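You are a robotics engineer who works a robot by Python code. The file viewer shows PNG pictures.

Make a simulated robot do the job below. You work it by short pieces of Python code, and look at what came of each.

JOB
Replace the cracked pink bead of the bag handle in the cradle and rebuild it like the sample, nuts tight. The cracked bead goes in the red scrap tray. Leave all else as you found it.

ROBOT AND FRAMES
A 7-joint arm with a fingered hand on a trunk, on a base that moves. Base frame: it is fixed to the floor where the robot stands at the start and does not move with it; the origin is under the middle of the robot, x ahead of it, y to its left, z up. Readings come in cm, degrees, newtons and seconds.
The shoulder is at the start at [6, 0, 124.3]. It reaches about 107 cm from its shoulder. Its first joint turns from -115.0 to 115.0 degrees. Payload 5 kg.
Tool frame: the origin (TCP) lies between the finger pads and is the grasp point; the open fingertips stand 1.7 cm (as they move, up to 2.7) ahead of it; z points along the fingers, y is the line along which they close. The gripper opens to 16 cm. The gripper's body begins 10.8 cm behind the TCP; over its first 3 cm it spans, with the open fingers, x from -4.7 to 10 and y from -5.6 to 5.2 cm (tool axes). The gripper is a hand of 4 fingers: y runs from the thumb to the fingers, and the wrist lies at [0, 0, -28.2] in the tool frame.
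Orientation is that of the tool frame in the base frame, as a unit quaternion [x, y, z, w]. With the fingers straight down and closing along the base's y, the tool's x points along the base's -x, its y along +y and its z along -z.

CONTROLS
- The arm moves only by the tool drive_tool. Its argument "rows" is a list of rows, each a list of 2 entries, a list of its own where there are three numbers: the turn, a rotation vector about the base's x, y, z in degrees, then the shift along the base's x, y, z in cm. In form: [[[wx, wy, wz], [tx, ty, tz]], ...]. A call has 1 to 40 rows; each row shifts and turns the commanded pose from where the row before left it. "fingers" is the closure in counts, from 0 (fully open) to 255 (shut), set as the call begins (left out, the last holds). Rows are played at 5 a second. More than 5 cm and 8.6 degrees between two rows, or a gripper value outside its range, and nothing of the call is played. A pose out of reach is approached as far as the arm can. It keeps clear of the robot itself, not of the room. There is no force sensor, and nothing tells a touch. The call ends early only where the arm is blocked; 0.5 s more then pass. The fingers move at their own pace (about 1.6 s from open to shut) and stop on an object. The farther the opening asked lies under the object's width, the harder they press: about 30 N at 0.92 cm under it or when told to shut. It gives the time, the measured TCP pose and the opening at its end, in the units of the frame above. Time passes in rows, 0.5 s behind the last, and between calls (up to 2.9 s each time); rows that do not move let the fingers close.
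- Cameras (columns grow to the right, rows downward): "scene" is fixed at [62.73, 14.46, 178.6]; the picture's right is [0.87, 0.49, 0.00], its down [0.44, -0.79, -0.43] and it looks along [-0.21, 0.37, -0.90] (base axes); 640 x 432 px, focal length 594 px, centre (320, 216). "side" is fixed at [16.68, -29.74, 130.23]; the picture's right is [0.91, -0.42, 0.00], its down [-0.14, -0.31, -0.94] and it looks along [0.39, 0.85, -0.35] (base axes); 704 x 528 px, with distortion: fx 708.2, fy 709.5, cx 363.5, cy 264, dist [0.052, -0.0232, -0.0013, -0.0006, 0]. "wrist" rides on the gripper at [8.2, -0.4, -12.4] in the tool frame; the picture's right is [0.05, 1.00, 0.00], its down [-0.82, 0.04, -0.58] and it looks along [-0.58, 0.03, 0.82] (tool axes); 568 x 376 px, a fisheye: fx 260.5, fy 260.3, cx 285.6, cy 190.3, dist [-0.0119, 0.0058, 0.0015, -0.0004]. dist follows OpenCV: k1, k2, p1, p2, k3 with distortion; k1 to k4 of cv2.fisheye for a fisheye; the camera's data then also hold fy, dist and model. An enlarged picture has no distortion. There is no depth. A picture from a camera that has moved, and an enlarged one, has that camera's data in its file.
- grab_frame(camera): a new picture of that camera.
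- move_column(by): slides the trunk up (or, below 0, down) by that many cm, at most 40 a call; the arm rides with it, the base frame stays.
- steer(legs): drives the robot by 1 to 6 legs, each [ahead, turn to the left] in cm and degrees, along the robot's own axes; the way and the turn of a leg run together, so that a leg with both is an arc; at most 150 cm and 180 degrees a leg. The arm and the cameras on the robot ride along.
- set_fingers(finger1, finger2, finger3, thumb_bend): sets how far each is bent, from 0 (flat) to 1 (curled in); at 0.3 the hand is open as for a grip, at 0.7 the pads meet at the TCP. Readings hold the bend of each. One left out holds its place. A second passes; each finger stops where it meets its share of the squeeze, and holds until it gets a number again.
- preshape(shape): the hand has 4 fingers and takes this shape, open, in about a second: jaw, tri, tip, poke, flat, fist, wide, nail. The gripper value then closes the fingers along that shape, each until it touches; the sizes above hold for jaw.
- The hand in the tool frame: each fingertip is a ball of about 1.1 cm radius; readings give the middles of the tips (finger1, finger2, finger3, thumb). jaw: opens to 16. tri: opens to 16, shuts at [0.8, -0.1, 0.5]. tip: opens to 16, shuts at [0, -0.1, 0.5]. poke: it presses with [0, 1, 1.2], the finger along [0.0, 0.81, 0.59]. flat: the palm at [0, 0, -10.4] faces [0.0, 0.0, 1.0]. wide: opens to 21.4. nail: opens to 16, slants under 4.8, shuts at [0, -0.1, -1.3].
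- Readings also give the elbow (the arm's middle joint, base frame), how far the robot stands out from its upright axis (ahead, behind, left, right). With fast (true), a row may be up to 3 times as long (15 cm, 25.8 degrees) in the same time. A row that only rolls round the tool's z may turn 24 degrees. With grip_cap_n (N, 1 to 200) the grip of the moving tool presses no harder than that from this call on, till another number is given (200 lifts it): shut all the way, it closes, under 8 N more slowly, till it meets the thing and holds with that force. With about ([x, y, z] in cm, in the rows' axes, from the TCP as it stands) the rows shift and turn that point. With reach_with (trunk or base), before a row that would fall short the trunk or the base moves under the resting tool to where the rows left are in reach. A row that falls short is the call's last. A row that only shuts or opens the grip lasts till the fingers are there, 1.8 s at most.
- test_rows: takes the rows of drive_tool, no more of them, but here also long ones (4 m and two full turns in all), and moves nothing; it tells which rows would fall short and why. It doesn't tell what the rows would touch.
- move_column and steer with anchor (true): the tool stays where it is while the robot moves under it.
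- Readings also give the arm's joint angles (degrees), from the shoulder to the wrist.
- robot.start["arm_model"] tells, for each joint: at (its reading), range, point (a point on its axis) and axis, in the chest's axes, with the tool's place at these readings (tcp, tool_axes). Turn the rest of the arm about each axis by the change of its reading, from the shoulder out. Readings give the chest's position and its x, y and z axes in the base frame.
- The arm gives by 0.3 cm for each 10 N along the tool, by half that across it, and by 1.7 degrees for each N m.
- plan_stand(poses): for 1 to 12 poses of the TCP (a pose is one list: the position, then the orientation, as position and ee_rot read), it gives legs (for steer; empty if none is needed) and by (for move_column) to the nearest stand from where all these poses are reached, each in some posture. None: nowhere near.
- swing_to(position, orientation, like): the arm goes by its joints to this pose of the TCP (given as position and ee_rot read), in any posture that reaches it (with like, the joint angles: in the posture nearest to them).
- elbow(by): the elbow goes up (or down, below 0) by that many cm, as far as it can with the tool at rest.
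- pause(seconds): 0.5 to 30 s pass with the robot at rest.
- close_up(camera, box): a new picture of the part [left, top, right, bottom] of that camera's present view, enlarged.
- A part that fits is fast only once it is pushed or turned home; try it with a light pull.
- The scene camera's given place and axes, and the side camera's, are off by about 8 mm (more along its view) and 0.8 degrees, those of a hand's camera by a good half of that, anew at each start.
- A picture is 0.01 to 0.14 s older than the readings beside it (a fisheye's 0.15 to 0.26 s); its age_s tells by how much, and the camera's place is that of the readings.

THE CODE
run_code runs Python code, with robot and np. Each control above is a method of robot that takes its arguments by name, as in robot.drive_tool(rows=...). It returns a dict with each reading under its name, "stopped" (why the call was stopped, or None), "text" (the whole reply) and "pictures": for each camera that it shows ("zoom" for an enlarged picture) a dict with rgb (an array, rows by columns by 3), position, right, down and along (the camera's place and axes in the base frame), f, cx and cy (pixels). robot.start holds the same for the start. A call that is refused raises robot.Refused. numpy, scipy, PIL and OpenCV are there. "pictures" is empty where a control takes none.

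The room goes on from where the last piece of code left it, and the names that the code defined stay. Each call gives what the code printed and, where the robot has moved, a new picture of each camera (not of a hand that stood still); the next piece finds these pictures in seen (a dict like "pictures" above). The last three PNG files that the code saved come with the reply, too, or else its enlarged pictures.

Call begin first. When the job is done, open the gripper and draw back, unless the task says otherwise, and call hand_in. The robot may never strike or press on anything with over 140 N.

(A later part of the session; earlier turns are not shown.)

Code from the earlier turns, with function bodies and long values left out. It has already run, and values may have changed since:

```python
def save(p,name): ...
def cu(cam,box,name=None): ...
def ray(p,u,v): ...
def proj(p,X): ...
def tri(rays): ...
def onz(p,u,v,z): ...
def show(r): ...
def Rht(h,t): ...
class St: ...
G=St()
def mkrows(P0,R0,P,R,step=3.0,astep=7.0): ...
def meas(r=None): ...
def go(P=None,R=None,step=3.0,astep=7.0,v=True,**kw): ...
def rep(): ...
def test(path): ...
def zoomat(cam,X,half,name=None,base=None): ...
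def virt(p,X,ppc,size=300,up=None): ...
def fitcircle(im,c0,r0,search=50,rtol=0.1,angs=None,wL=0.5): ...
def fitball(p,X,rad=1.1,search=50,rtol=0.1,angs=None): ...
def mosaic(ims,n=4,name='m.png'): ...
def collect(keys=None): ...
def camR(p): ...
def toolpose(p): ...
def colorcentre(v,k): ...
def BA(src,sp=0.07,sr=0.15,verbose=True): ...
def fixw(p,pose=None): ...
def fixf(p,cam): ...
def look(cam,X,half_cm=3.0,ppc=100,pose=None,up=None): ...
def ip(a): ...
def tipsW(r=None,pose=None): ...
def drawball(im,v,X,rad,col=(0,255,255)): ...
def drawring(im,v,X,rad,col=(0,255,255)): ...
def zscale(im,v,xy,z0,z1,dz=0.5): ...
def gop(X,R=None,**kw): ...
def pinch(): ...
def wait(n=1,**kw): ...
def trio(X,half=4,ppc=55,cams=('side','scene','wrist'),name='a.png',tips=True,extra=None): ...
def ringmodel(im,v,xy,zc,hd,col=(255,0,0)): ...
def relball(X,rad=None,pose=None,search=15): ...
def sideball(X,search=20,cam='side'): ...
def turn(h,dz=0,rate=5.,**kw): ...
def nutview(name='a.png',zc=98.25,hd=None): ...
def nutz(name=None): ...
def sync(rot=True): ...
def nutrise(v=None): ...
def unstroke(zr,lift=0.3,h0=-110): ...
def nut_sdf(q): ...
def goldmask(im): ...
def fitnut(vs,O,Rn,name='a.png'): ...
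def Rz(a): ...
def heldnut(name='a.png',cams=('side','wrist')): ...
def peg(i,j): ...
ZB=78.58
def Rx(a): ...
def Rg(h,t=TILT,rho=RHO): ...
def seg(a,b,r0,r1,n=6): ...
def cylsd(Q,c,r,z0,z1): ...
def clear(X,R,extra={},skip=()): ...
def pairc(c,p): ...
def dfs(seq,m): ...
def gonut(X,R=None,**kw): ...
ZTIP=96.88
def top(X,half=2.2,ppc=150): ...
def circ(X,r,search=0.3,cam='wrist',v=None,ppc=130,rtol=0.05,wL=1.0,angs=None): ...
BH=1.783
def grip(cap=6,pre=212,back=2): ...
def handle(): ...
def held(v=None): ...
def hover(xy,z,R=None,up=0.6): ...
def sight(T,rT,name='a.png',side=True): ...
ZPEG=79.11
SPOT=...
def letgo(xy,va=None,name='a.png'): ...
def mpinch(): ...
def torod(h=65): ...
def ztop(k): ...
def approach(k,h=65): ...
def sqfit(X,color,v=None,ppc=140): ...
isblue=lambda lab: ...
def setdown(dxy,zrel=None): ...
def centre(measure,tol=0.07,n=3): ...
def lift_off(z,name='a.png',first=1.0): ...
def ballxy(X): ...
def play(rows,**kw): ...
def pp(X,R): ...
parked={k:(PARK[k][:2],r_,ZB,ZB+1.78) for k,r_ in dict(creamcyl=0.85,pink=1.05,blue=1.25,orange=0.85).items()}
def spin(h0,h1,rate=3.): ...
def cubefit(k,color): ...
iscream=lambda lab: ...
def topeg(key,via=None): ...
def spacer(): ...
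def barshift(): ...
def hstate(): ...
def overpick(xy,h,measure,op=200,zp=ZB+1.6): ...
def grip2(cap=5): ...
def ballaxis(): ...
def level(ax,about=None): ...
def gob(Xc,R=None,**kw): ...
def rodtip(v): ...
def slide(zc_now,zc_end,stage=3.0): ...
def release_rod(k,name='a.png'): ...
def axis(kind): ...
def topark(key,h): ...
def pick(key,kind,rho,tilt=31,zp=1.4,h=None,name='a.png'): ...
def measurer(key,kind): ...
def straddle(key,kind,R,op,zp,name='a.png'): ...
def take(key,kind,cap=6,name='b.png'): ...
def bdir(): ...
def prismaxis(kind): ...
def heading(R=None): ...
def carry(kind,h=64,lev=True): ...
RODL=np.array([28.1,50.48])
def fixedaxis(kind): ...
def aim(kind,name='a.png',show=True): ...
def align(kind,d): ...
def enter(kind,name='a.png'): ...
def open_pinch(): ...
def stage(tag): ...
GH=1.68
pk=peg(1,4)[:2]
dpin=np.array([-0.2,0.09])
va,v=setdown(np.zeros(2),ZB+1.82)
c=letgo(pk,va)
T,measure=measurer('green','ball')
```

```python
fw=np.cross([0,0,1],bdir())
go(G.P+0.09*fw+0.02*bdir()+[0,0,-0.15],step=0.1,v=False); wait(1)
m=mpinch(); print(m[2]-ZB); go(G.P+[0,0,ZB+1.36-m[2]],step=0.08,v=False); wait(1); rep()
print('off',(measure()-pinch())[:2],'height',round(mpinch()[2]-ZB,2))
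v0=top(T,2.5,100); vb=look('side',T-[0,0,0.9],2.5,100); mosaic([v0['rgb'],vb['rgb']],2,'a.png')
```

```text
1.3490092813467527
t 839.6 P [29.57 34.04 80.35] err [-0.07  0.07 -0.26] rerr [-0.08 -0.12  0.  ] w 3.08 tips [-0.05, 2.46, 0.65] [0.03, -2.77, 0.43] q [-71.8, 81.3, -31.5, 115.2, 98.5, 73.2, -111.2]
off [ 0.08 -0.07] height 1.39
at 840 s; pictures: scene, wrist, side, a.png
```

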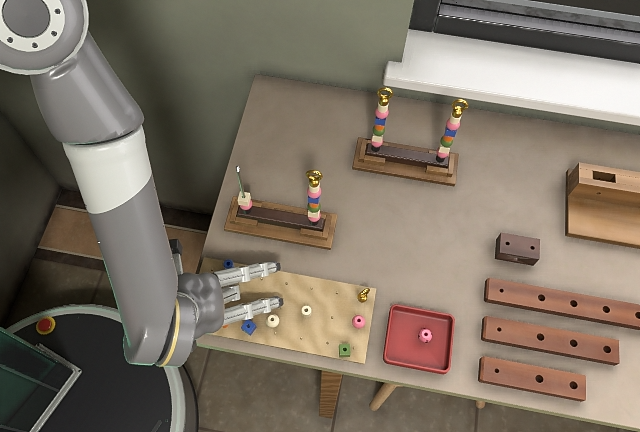

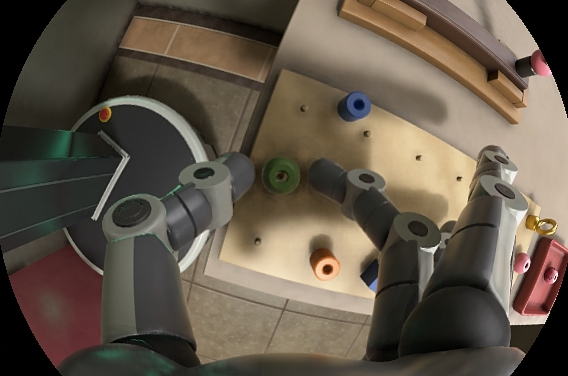

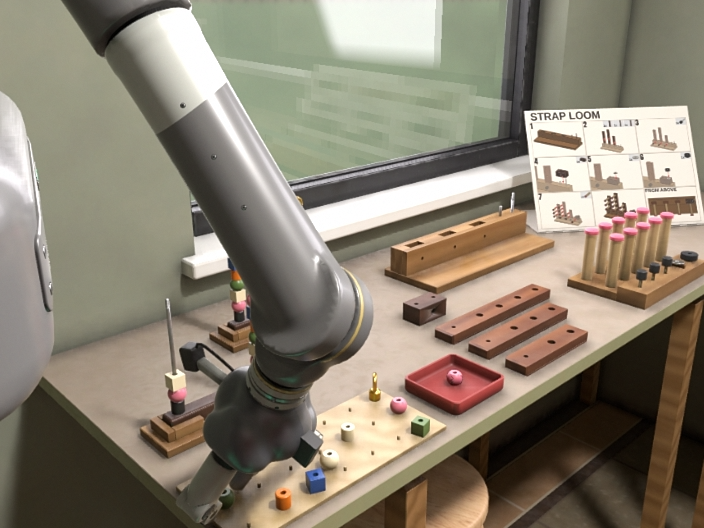

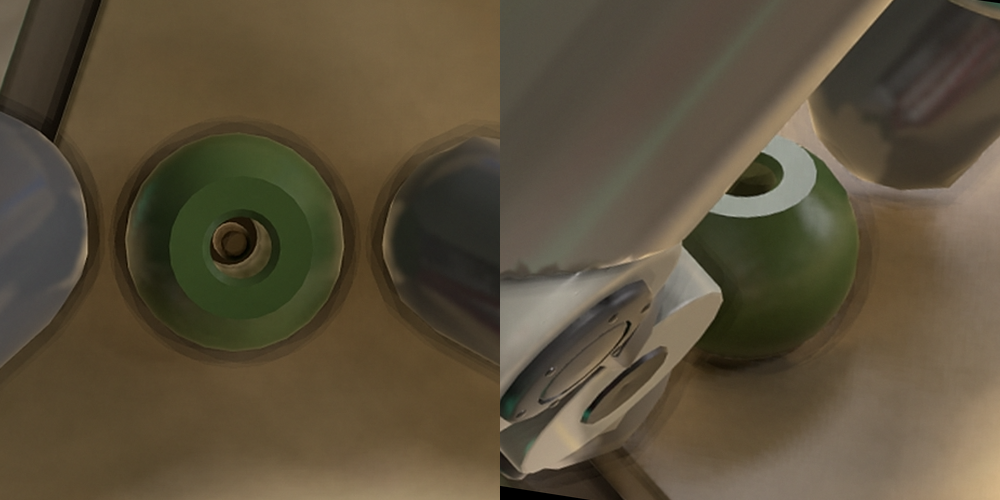

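```python
ims=[]
wait(4,fingers=255,grip_cap_n=6); ims.append(stage('grip'))
G.r=robot.set_fingers(finger1=0.0,finger3=0.0); ims.append(stage('set'))
mosaic(ims,2,'a.png')
```

```text
grip h 1.4 C-pinch [ 0.02 -0.11 -0.53] tips [0.06, 1.83, 0.65] [0.06, -2.24, 0.42] w 1.71 [0.15, 0.66, 0.12, 0.65]
set h 1.4 C-pinch [ 0.02 -0.11 -0.53] tips [0.06, 1.83, 0.65] [0.06, -2.24, 0.42] w 12.79 [0.09, 0.66, 0.05, 0.65]
at 842 s; pictures: scene, wrist, side, a.png
```

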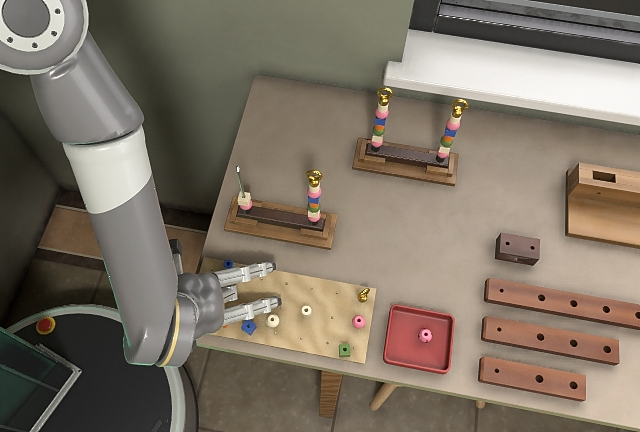

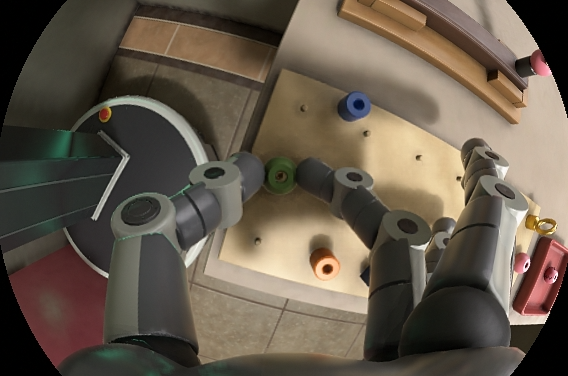

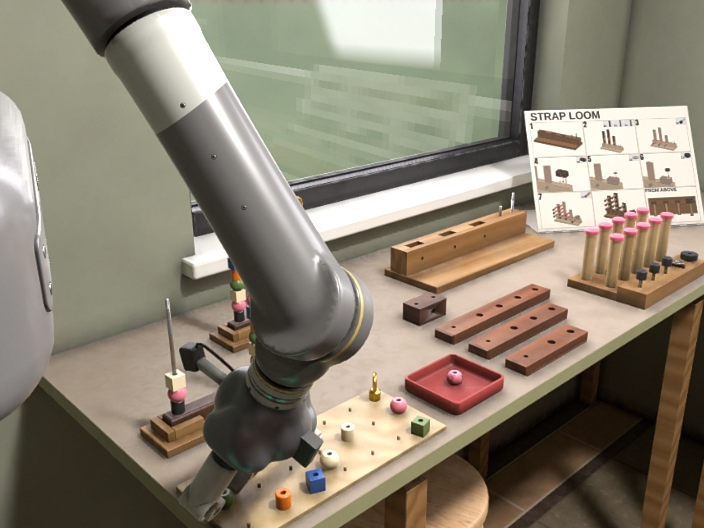

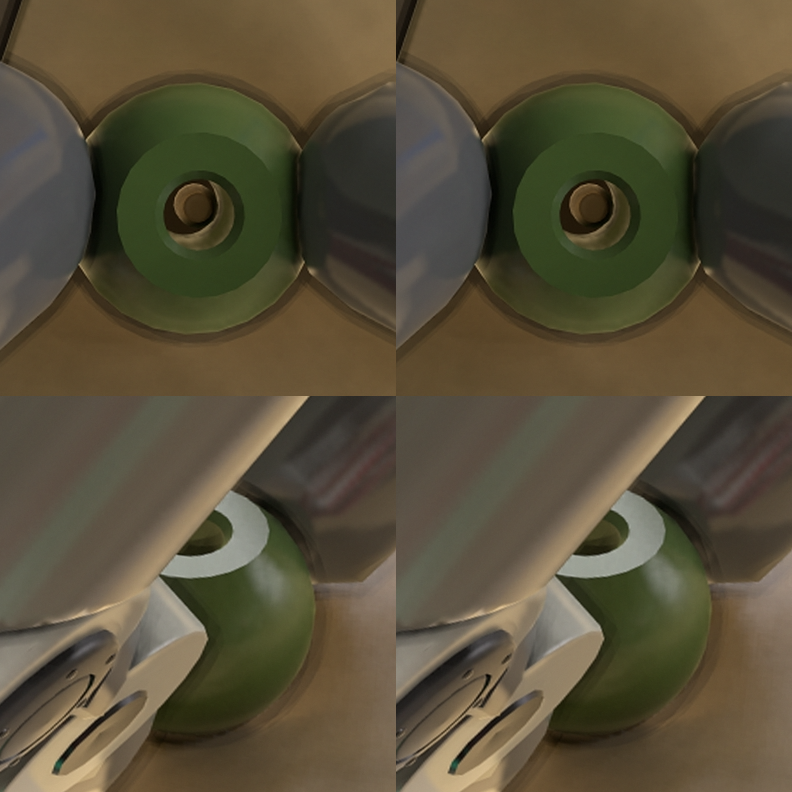

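```python
ims=[]
go(G.P+[0,0,0.4],step=0.2,v=False); ims.append(stage('up.4'))
go(G.P+[0,0,0.3],step=0.15,v=False); ims.append(stage('up.7'))
wait(8); ims.append(stage('wait'))
mosaic(ims,3,'a.png')
```

```text
up.4 h 1.77 C-pinch [ 0.02 -0.11 -0.55] tips [0.06, 1.83, 0.65] [0.06, -2.24, 0.42] w 12.95 [0.07, 0.66, 0.04, 0.65]
up.7 h 2.19 C-pinch [ 0.03 -0.11 -0.56] tips [0.06, 1.83, 0.65] [0.06, -2.24, 0.42] w 12.95 [0.07, 0.66, 0.04, 0.65]
wait h 2.16 C-pinch [ 0.03 -0.11 -0.56] tips [0.06, 1.83, 0.65] [0.06, -2.24, 0.42] w 12.95 [0.07, 0.66, 0.04, 0.65]
at 845 s; pictures: scene, wrist, side, a.png
```

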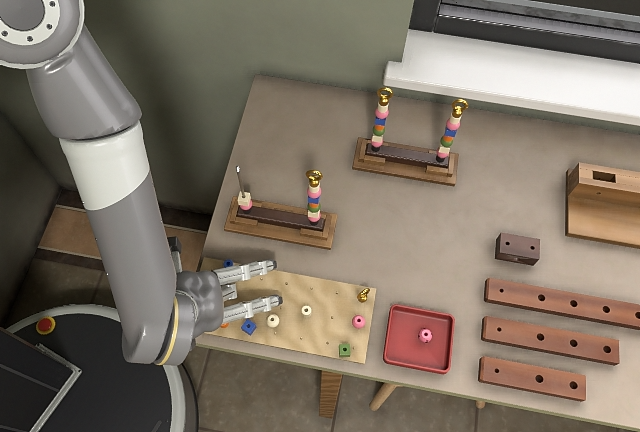

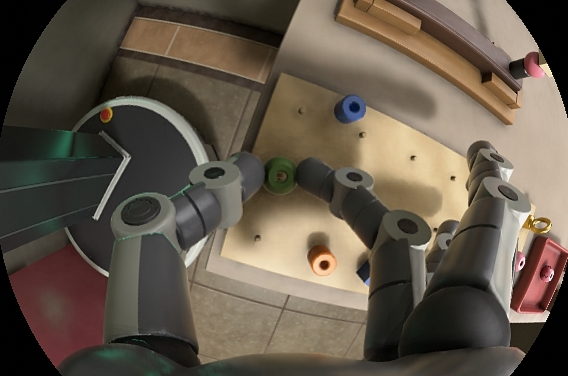

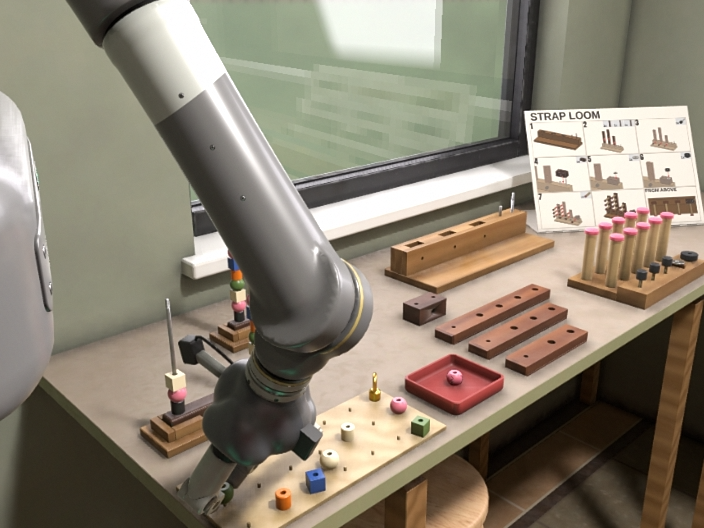

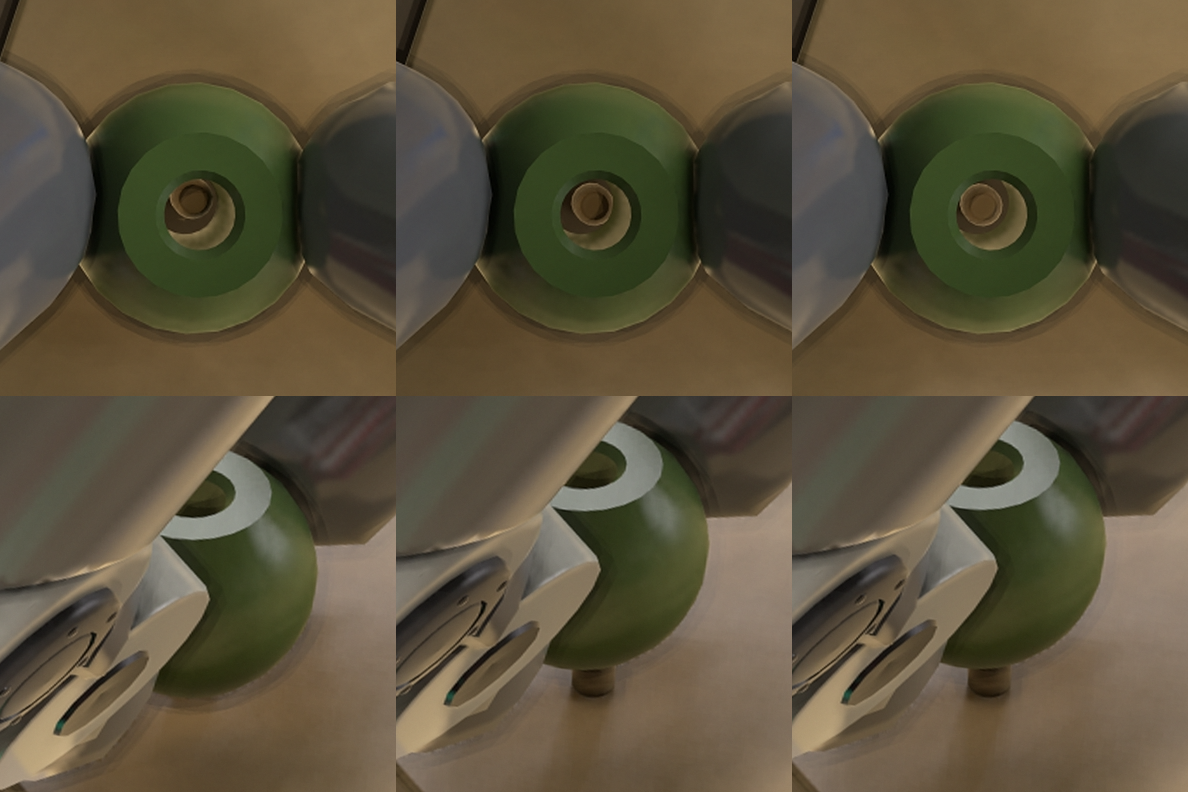

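```python
go(G.P+[0,0,1.0],step=0.4,v=False)
d,qq,bot=carry('ball',h=64); rep(); print(G.r['elbow'])
```

```text
axis [0.01 0.01 1.  ] (np.float64(0.71), np.float64(0.93))
t 859.3 P [27.95 50.52 99.61] err [-0.15  0.18  0.2 ] rerr [ 0.09 -0.1   0.42] w 12.95 tips [0.06, 1.83, 0.65] [0.06, -2.24, 0.42] q [-95.8, 48.1, -29.1, 124.2, 140.0, 21.9, -44.7]
bottom [28.09 50.53 97.45] axis [ 0.01 -0.02  1.  ] (np.float64(0.67), np.float64(0.98)) tip [28.06 50.41] 0.144 0.87 miss [-0.03 -0.12]
t 859.6 P [27.97 50.52 99.62] err [-0.13  0.18  0.21] rerr [ 0.09 -0.1   0.42] w 12.95 tips [0.06, 1.83, 0.65] [0.06, -2.24, 0.42] q [-95.8, 48.1, -29.1, 124.2, 140.0, 21.9, -44.7]
[4.74, 30.95, 159.25]
at 860 s; pictures: scene, wrist, side, a.png
```

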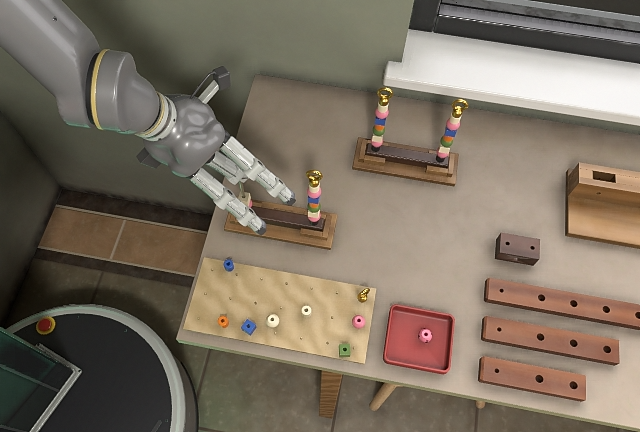

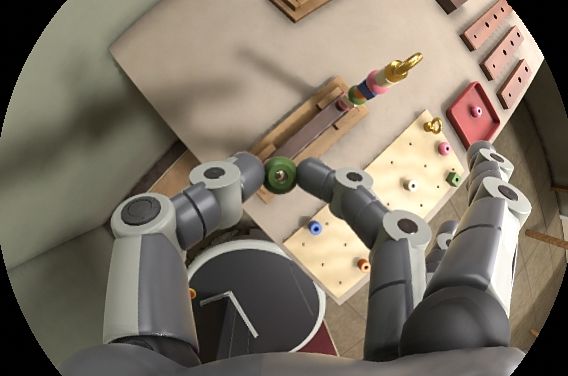

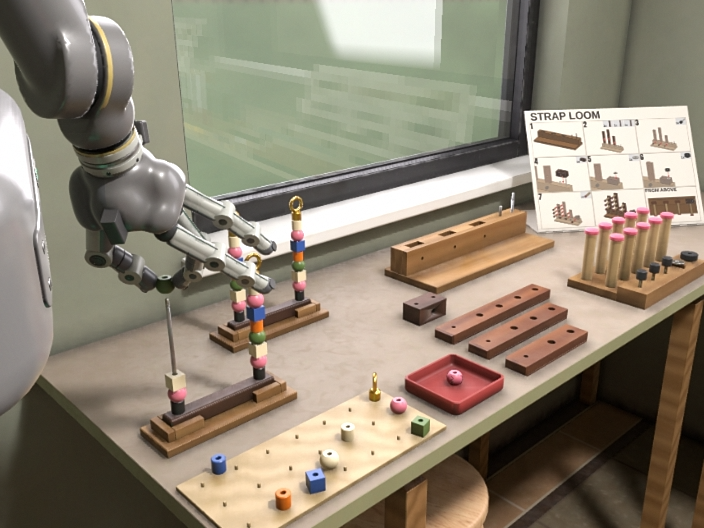

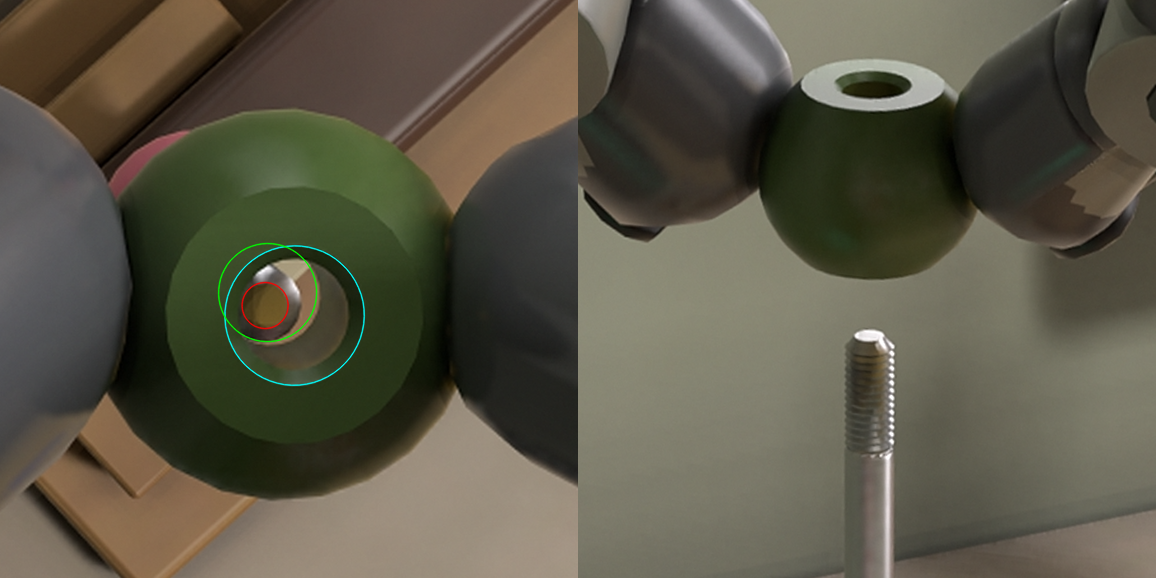

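```python
d=align('ball',d); C=enter('ball')
```

```text
bottom [28.07 50.43 97.44] axis [ 0.01 -0.02  1.  ] (np.float64(0.68), np.float64(0.97)) tip [28.04 50.33] 0.161 0.48 miss [-0.02 -0.1 ]
bottom [28.05 50.37 97.46] axis [ 0.02 -0.02  1.  ] (np.float64(0.69), np.float64(0.97)) tip [28.08 50.33] 0.136 0.46 miss [ 0.03 -0.03]
bottom [28.05 50.36 97.23] axis [ 0.01 -0.02  1.  ] (np.float64(0.72), np.float64(0.94)) tip [28.01 50.41] 0.133 0.46 miss [-0.04  0.05]
t 864.2 P [28.07 50.24 98.56] err [0.01 0.06 0.15] rerr [ 0.09 -0.1   0.42] w 12.95 tips [0.06, 1.83, 0.65] [0.06, -2.24, 0.42] q [-96.2, 49.8, -29.4, 123.9, 140.5, 23.4, -45.2]
centre [28.06 50.35 97.34] [-0.08 -0.06 -0.62] [ 0.01 -0.02  1.  ] (np.float64(0.69), np.float64(0.94)) (array([-0.02, -0.01,  0.6 ]), array([0.03, 0.  , 0.98]))
at 864 s; pictures: scene, wrist, side, b.png, a.png
```

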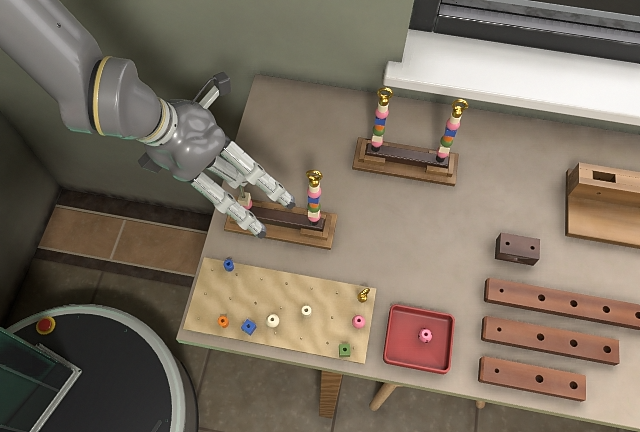

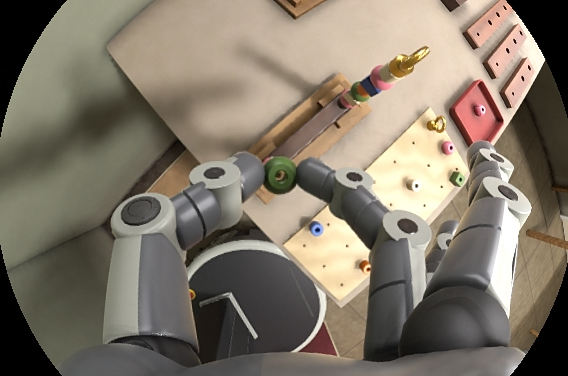

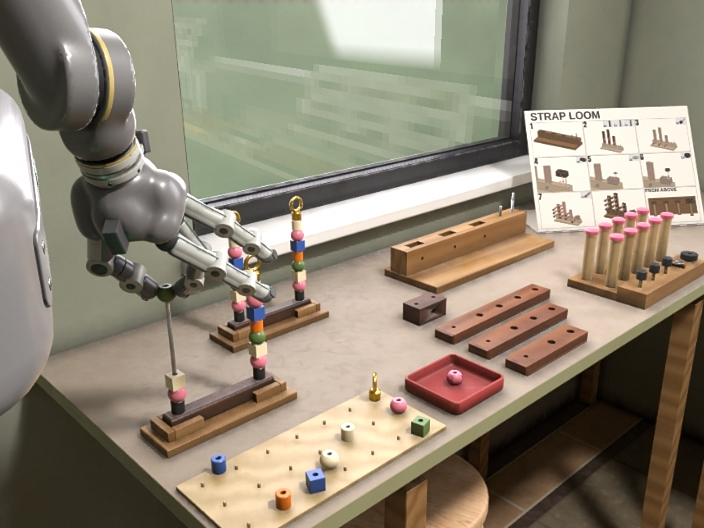

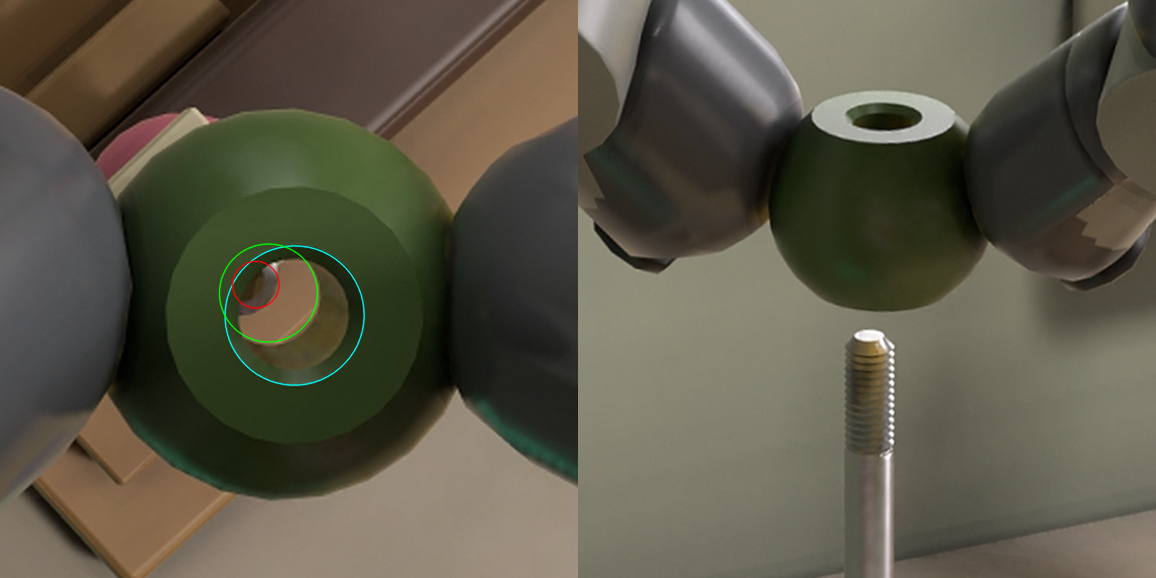

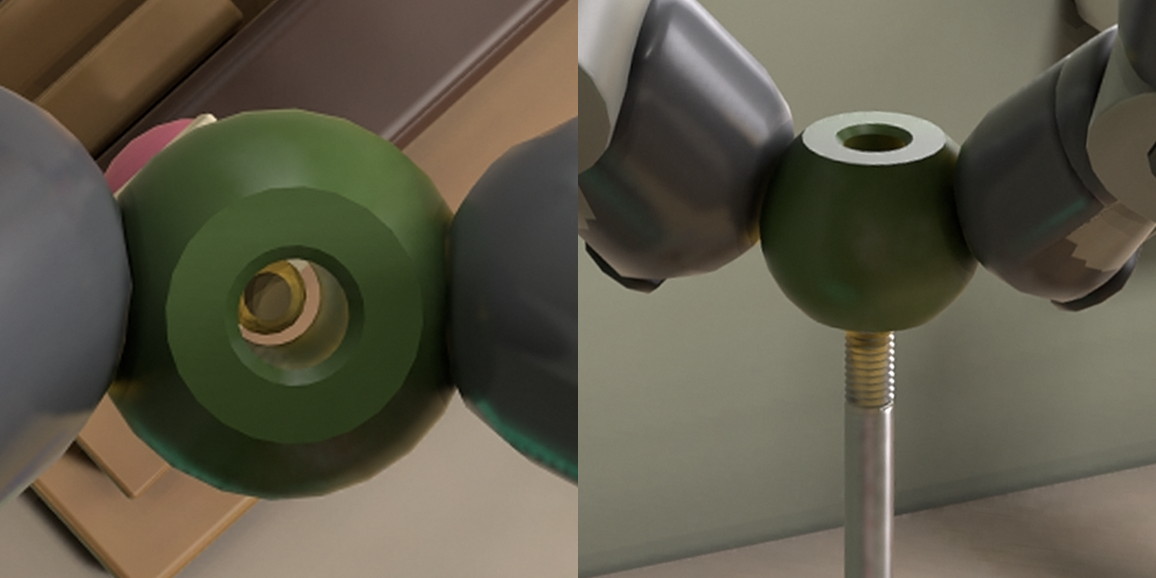

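```python
go(G.P+[0,0.04,-0.3],step=0.15,v=False)
ok=slide(C[2]-0.3, ztop(4)-BH/2+0.25)
if ok: release_rod(4)
```

```text
z 95.5 bar [ 0.04 -0.01  0.99] far [-0.02 -0.01  0.59] err [-0.03  0.04  0.14]
z 94.0 bar [ 0.04 -0.01  0.99] far [-0.01 -0.01  0.6 ] err [0.05 0.04 0.08]
z 91.0 bar [ 0.06 -0.01  0.98] far [ 0.01 -0.    0.58] err [ 0.2   0.06 -0.03]
z 88.0 bar [ 0.06 -0.01  0.95] far [-0.45 -0.36  0.28] err [0.09 0.07 0.03]
z 87.9 bar [ 0.06 -0.01  0.95] far [-0.42 -0.41  0.27] err [0.11 0.05 0.1 ]
(array([ 0.02, -0.  ,  0.58]), array([0.07, 0.  , 0.98]))
at 878 s; pictures: scene, wrist, side, a.png
```

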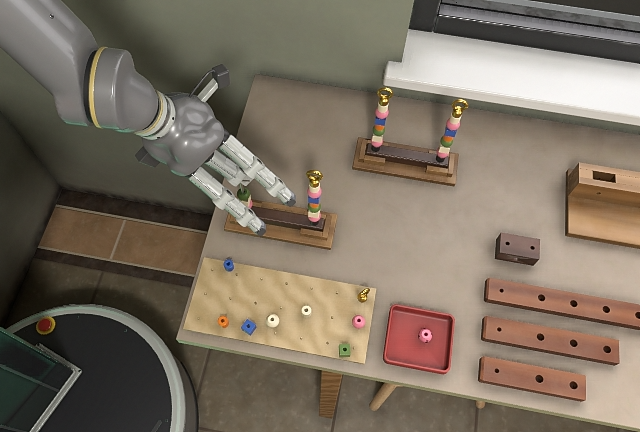

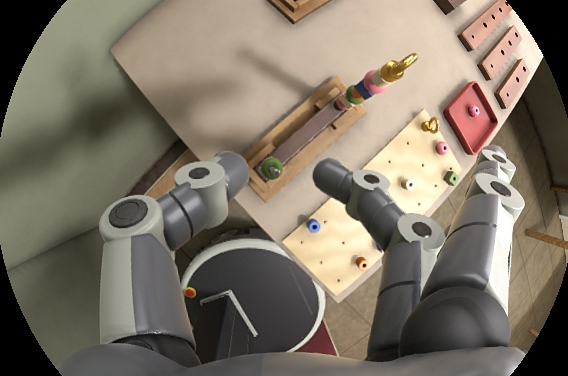

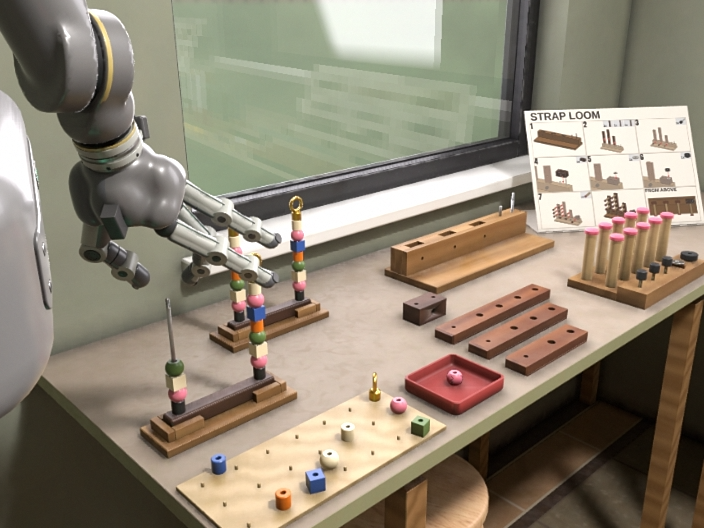

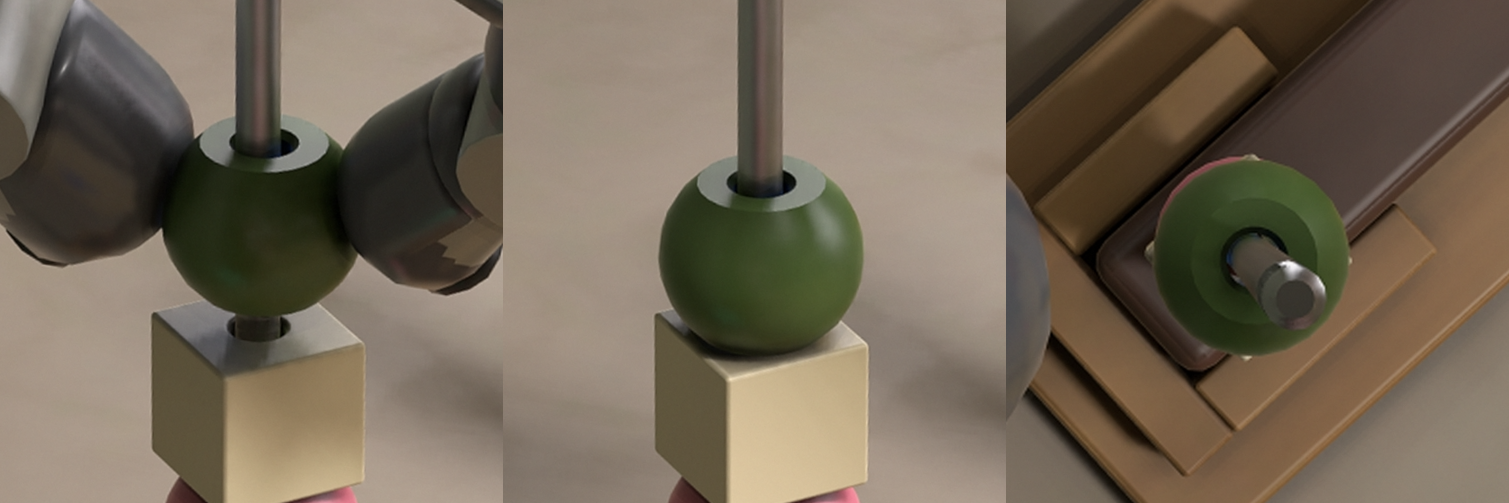

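```python
pk=topark('orange',65)
straddle('orange','cyl',Rg(65,31,0.8),215,1.68)
```

```text
seen [35.35 31.32 80.36] peg [35.35 31.31]
off [ 0.01 -0.03]; 
off [0.01 0.01]; 
off [-0.06  0.05] height 1.66 w 2.52
at 890 s; pictures: scene, wrist, side, a.png
```

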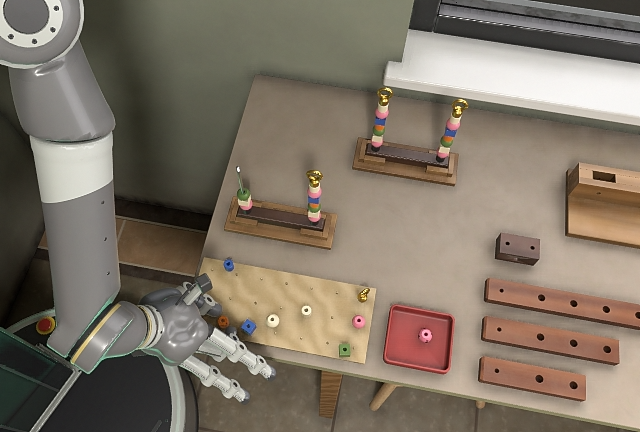

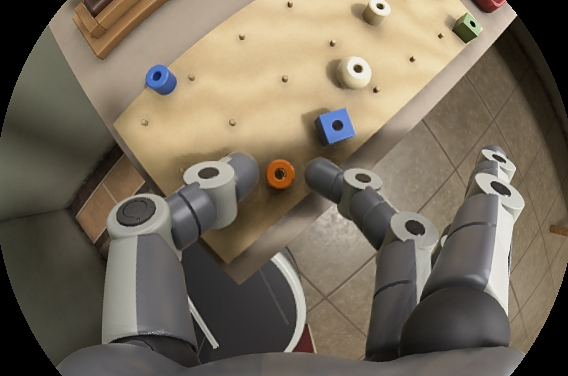

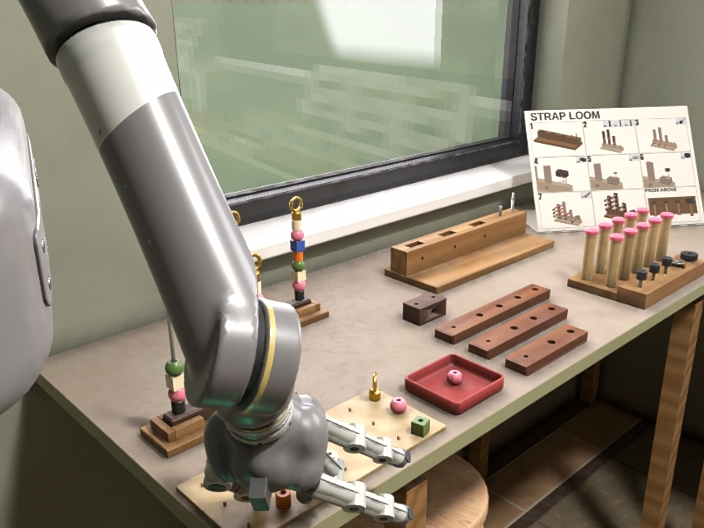

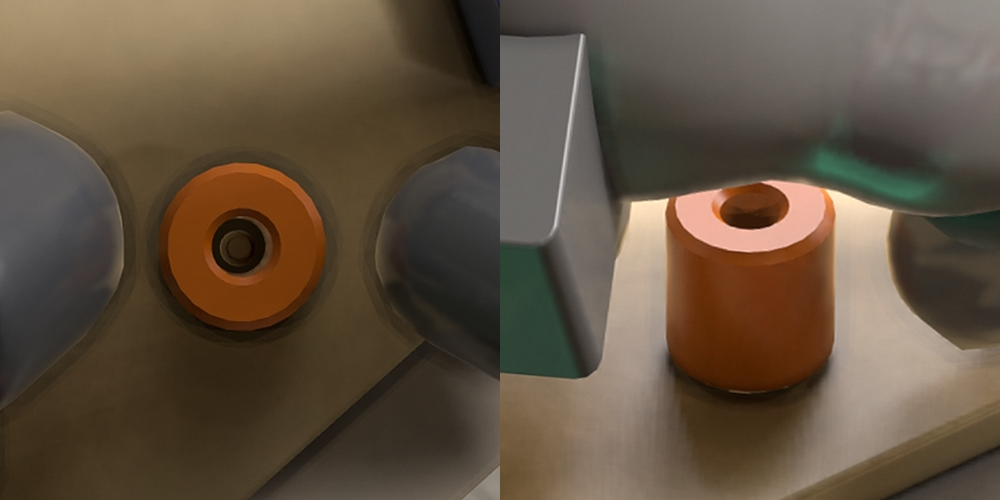

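```python
take('orange','cyl')
```

```text
grip w 1.13 tips [[3.0, 10.66, -0.18], [-0.02, 1.57, 0.67], [-3.03, 10.56, 0.01], [0.0, -1.88, 0.38]] [0.17, 0.67, 0.18, 0.67]
centre-pinch [-0.05  0.01 -0.79] axis [ 0.02 -0.01  1.  ] (np.float64(0.97), 21.2) [[3.02, 10.89, -0.18], [-0.02, 1.57, 0.67], [-2.99, 11.46, -0.75], [0.0, -1.88, 0.38]]
at 895 s; pictures: scene, wrist, side, b.png
```

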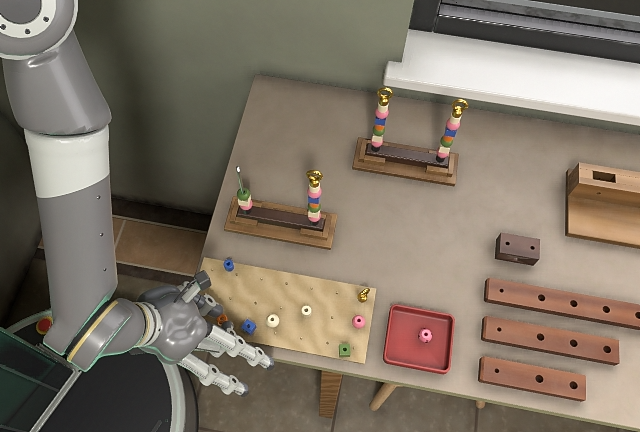

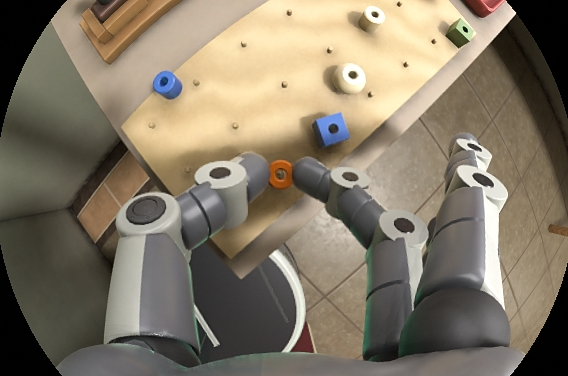

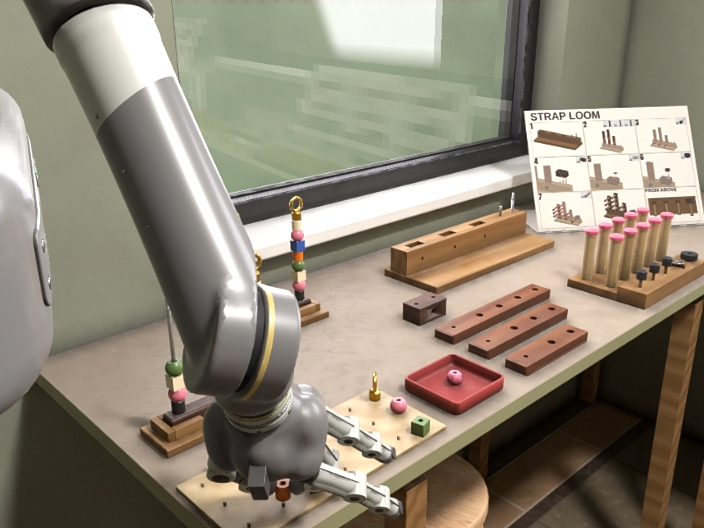

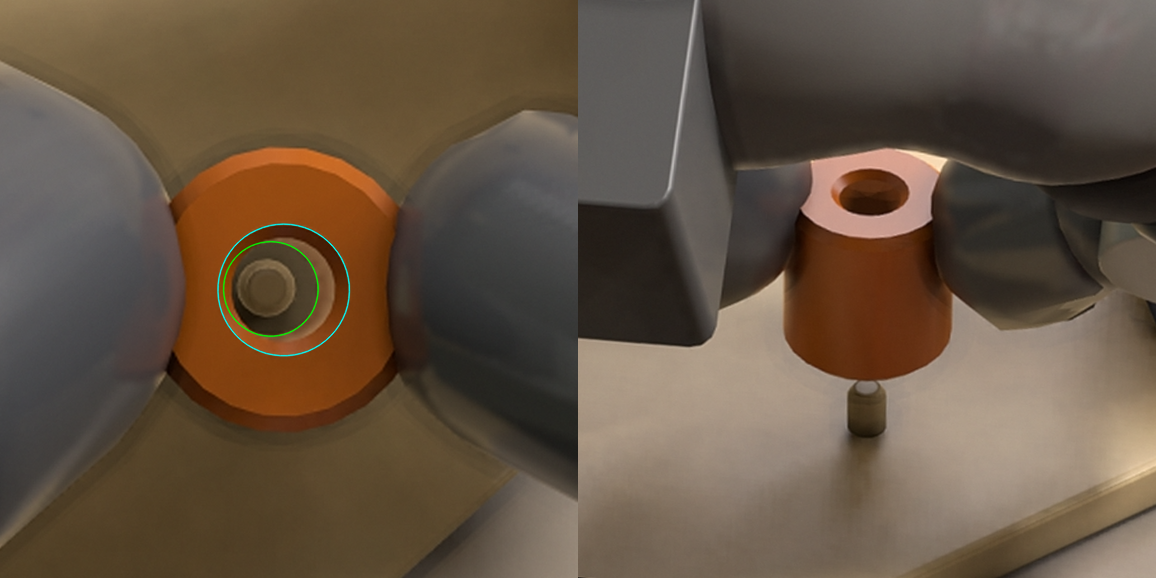

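```python
del parked['orange']
C,ax,q,v=axis('cyl'); G.ba=G.R.T@ax; print(ax)
G.r=robot.set_fingers(finger1=0.0,finger3=0.0)
d,qq,bot=carry('cyl',h=64); rep(); print(G.r['elbow'])
```

```text
[ 0.02 -0.01  1.  ]
axis [ 0.02 -0.    1.  ] (np.float64(0.99), 21.0)
t 905.8 P [28.22 50.46 99.52] err [0.16 0.24 0.08] rerr [ 0.06 -0.07 -0.05] w 12.0 tips [-0.02, 1.57, 0.67] [0.0, -1.88, 0.38] q [-97.0, 49.7, -31.3, 126.0, 140.8, 29.8, -47.1]
bottom [28.09 50.49 97.33] axis [ 0.01 -0.    1.  ] (np.float64(0.99),) tip [27.98 50.46] 0.156 0.44 miss [-0.11 -0.03]
t 906.1 P [28.22 50.45 99.53] err [0.16 0.23 0.09] rerr [ 0.06 -0.07 -0.05] w 12.0 tips [-0.02, 1.57, 0.67] [0.0, -1.88, 0.38] q [-97.0, 49.7, -31.3, 126.0, 140.8, 29.8, -47.1]
[4.3, 31.44, 158.66]
at 906 s; pictures: scene, wrist, side, a.png
```

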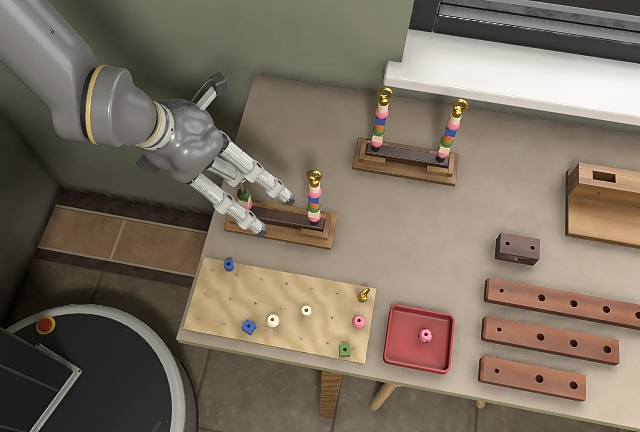

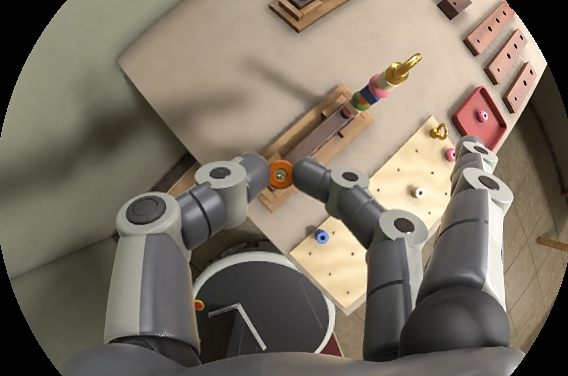

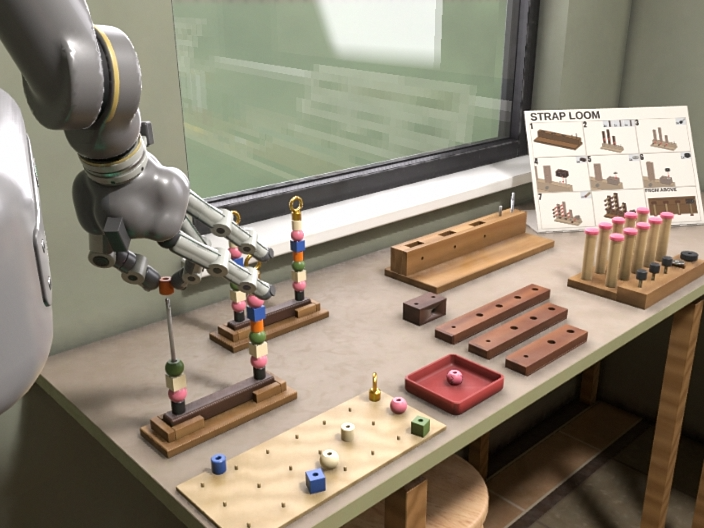

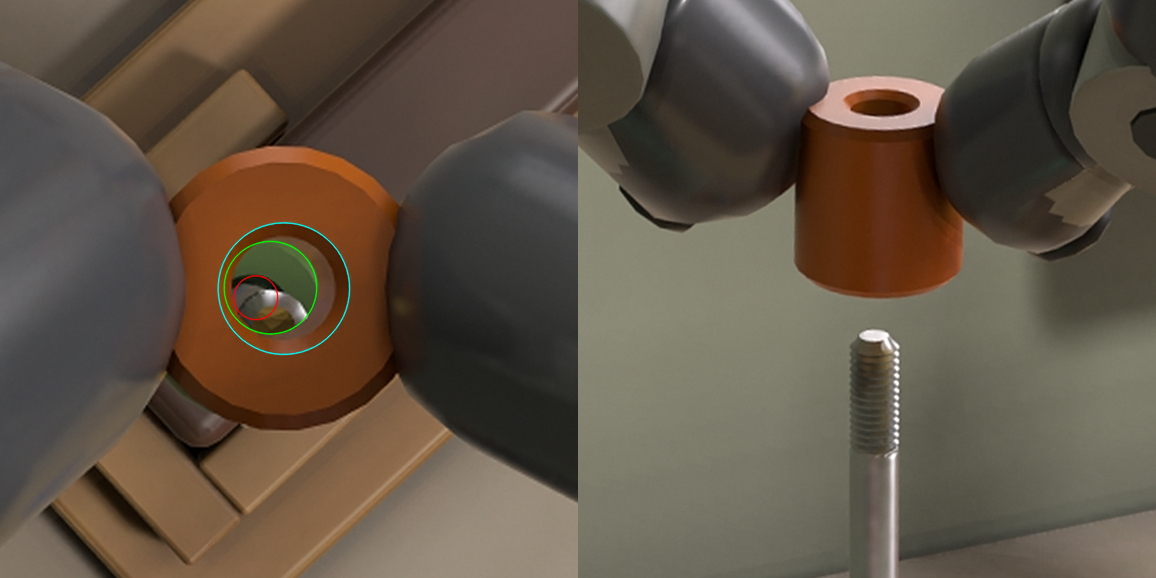

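```python
def fwd(): return np.cross([0,0,1],bdir())
go(G.P-0.21*fwd(),v=False); wait(1)
d,qq,bot=aim('cyl')
```

```text
bottom [27.99 50.3  97.33] axis [ 0.01 -0.    1.  ] (np.float64(0.99),) tip [28.06 50.18] 0.146 0.94 miss [ 0.06 -0.12]
at 907 s; pictures: scene, wrist, side, a.png
```

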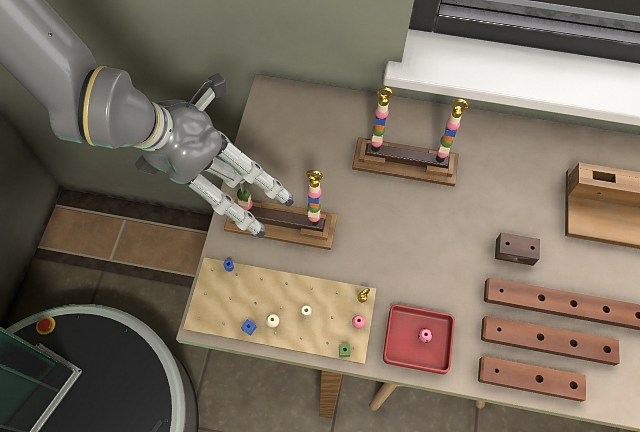

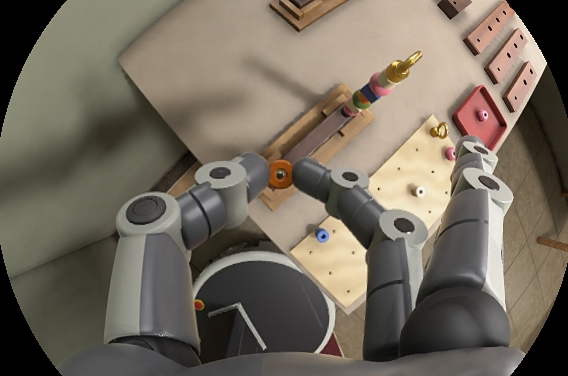

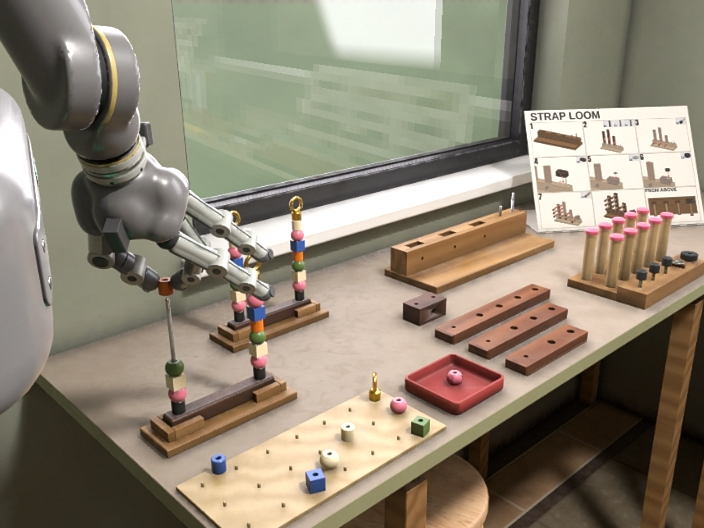

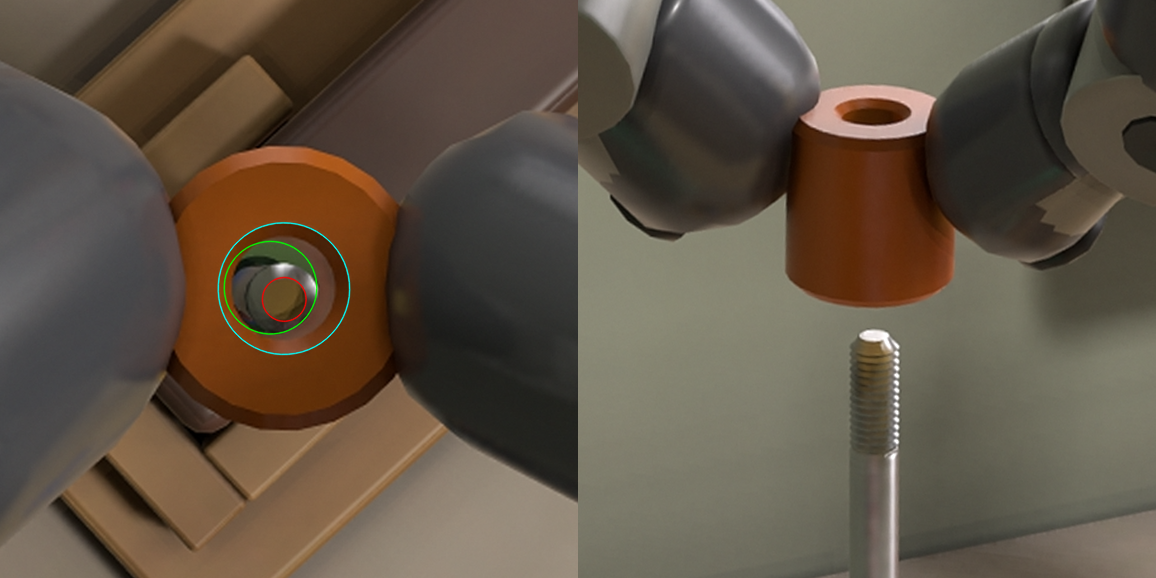

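```python
def align(kind,d,tol=0.06):
    for i in range(5):
        if np.linalg.norm(d)<tol: return d
        assert np.linalg.norm(d)<0.45
        go(G.P+np.r_[d*0.65,0],v=False); wait(1)
        d,qq,bot=aim(kind,'b.png'); assert qq>0.6
    return d
def enter(kind,name='a.png'):
    go(G.P+[0,0,-0.2],step=0.1,v=False); wait(1)
    d,qq,bot=aim(kind,'b.png'); assert qq>0.6
    if np.linalg.norm(d)>0.075: d=align(kind,d,0.07)
    assert np.linalg.norm(d)<0.09
    go(G.P+[0,0,-0.8],step=0.1,v=False); wait(1); rep()
    C,ax,q,v=fixedaxis(kind); print('centre',C,C-pinch(),ax,q,hstate())
    v2=look('side',[*RODL,ZTIP],2.89,100); mosaic([v['rgb'],v2['rgb'][:578,:578]],2,name); return C
d=align('cyl',d); C=enter('cyl')
```

```text
bottom [28.04 50.23 97.33] axis [ 0.01 -0.    1.  ] (np.float64(1.0),) tip [28.02 50.3 ] 0.147 0.89 miss [-0.01  0.07]
bottom [28.03 50.27 97.33] axis [ 0.01 -0.    1.  ] (np.float64(0.99),) tip [28.02 50.34] 0.146 0.86 miss [-0.    0.07]
bottom [28.02 50.32 97.33] axis [ 0.01 -0.    1.  ] (np.float64(0.98),) tip [28.07 50.25] 0.147 0.8 miss [ 0.04 -0.06]
bottom [28.05 50.28 97.33] axis [ 0.01 -0.    1.  ] (np.float64(0.97),) tip [28.09 50.23] 0.148 1.0 miss [ 0.04 -0.04]
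bottom [28.05 50.28 97.13] axis [ 0.01 -0.    1.  ] (np.float64(1.0),) tip [28.06 50.22] 0.147 0.9 miss [ 0.01 -0.06]
t 912.9 P [28.13 50.21 98.58] err [0.1  0.2  0.14] rerr [ 0.1   0.08 -0.01] w 12.0 tips [-0.02, 1.57, 0.67] [0.0, -1.88, 0.38] q [-96.6, 51.0, -30.6, 125.9, 142.6, 31.0, -49.2]
centre [28.06 50.27 97.22] [-0.04  0.02 -0.79] [ 0.01 -0.    1.  ] (np.float64(1.0),) (array([ 0.02, -0.  ,  0.59]), array([ 0.07, -0.01,  0.99]))
at 913 s; pictures: scene, wrist, side, b.png, a.png
```

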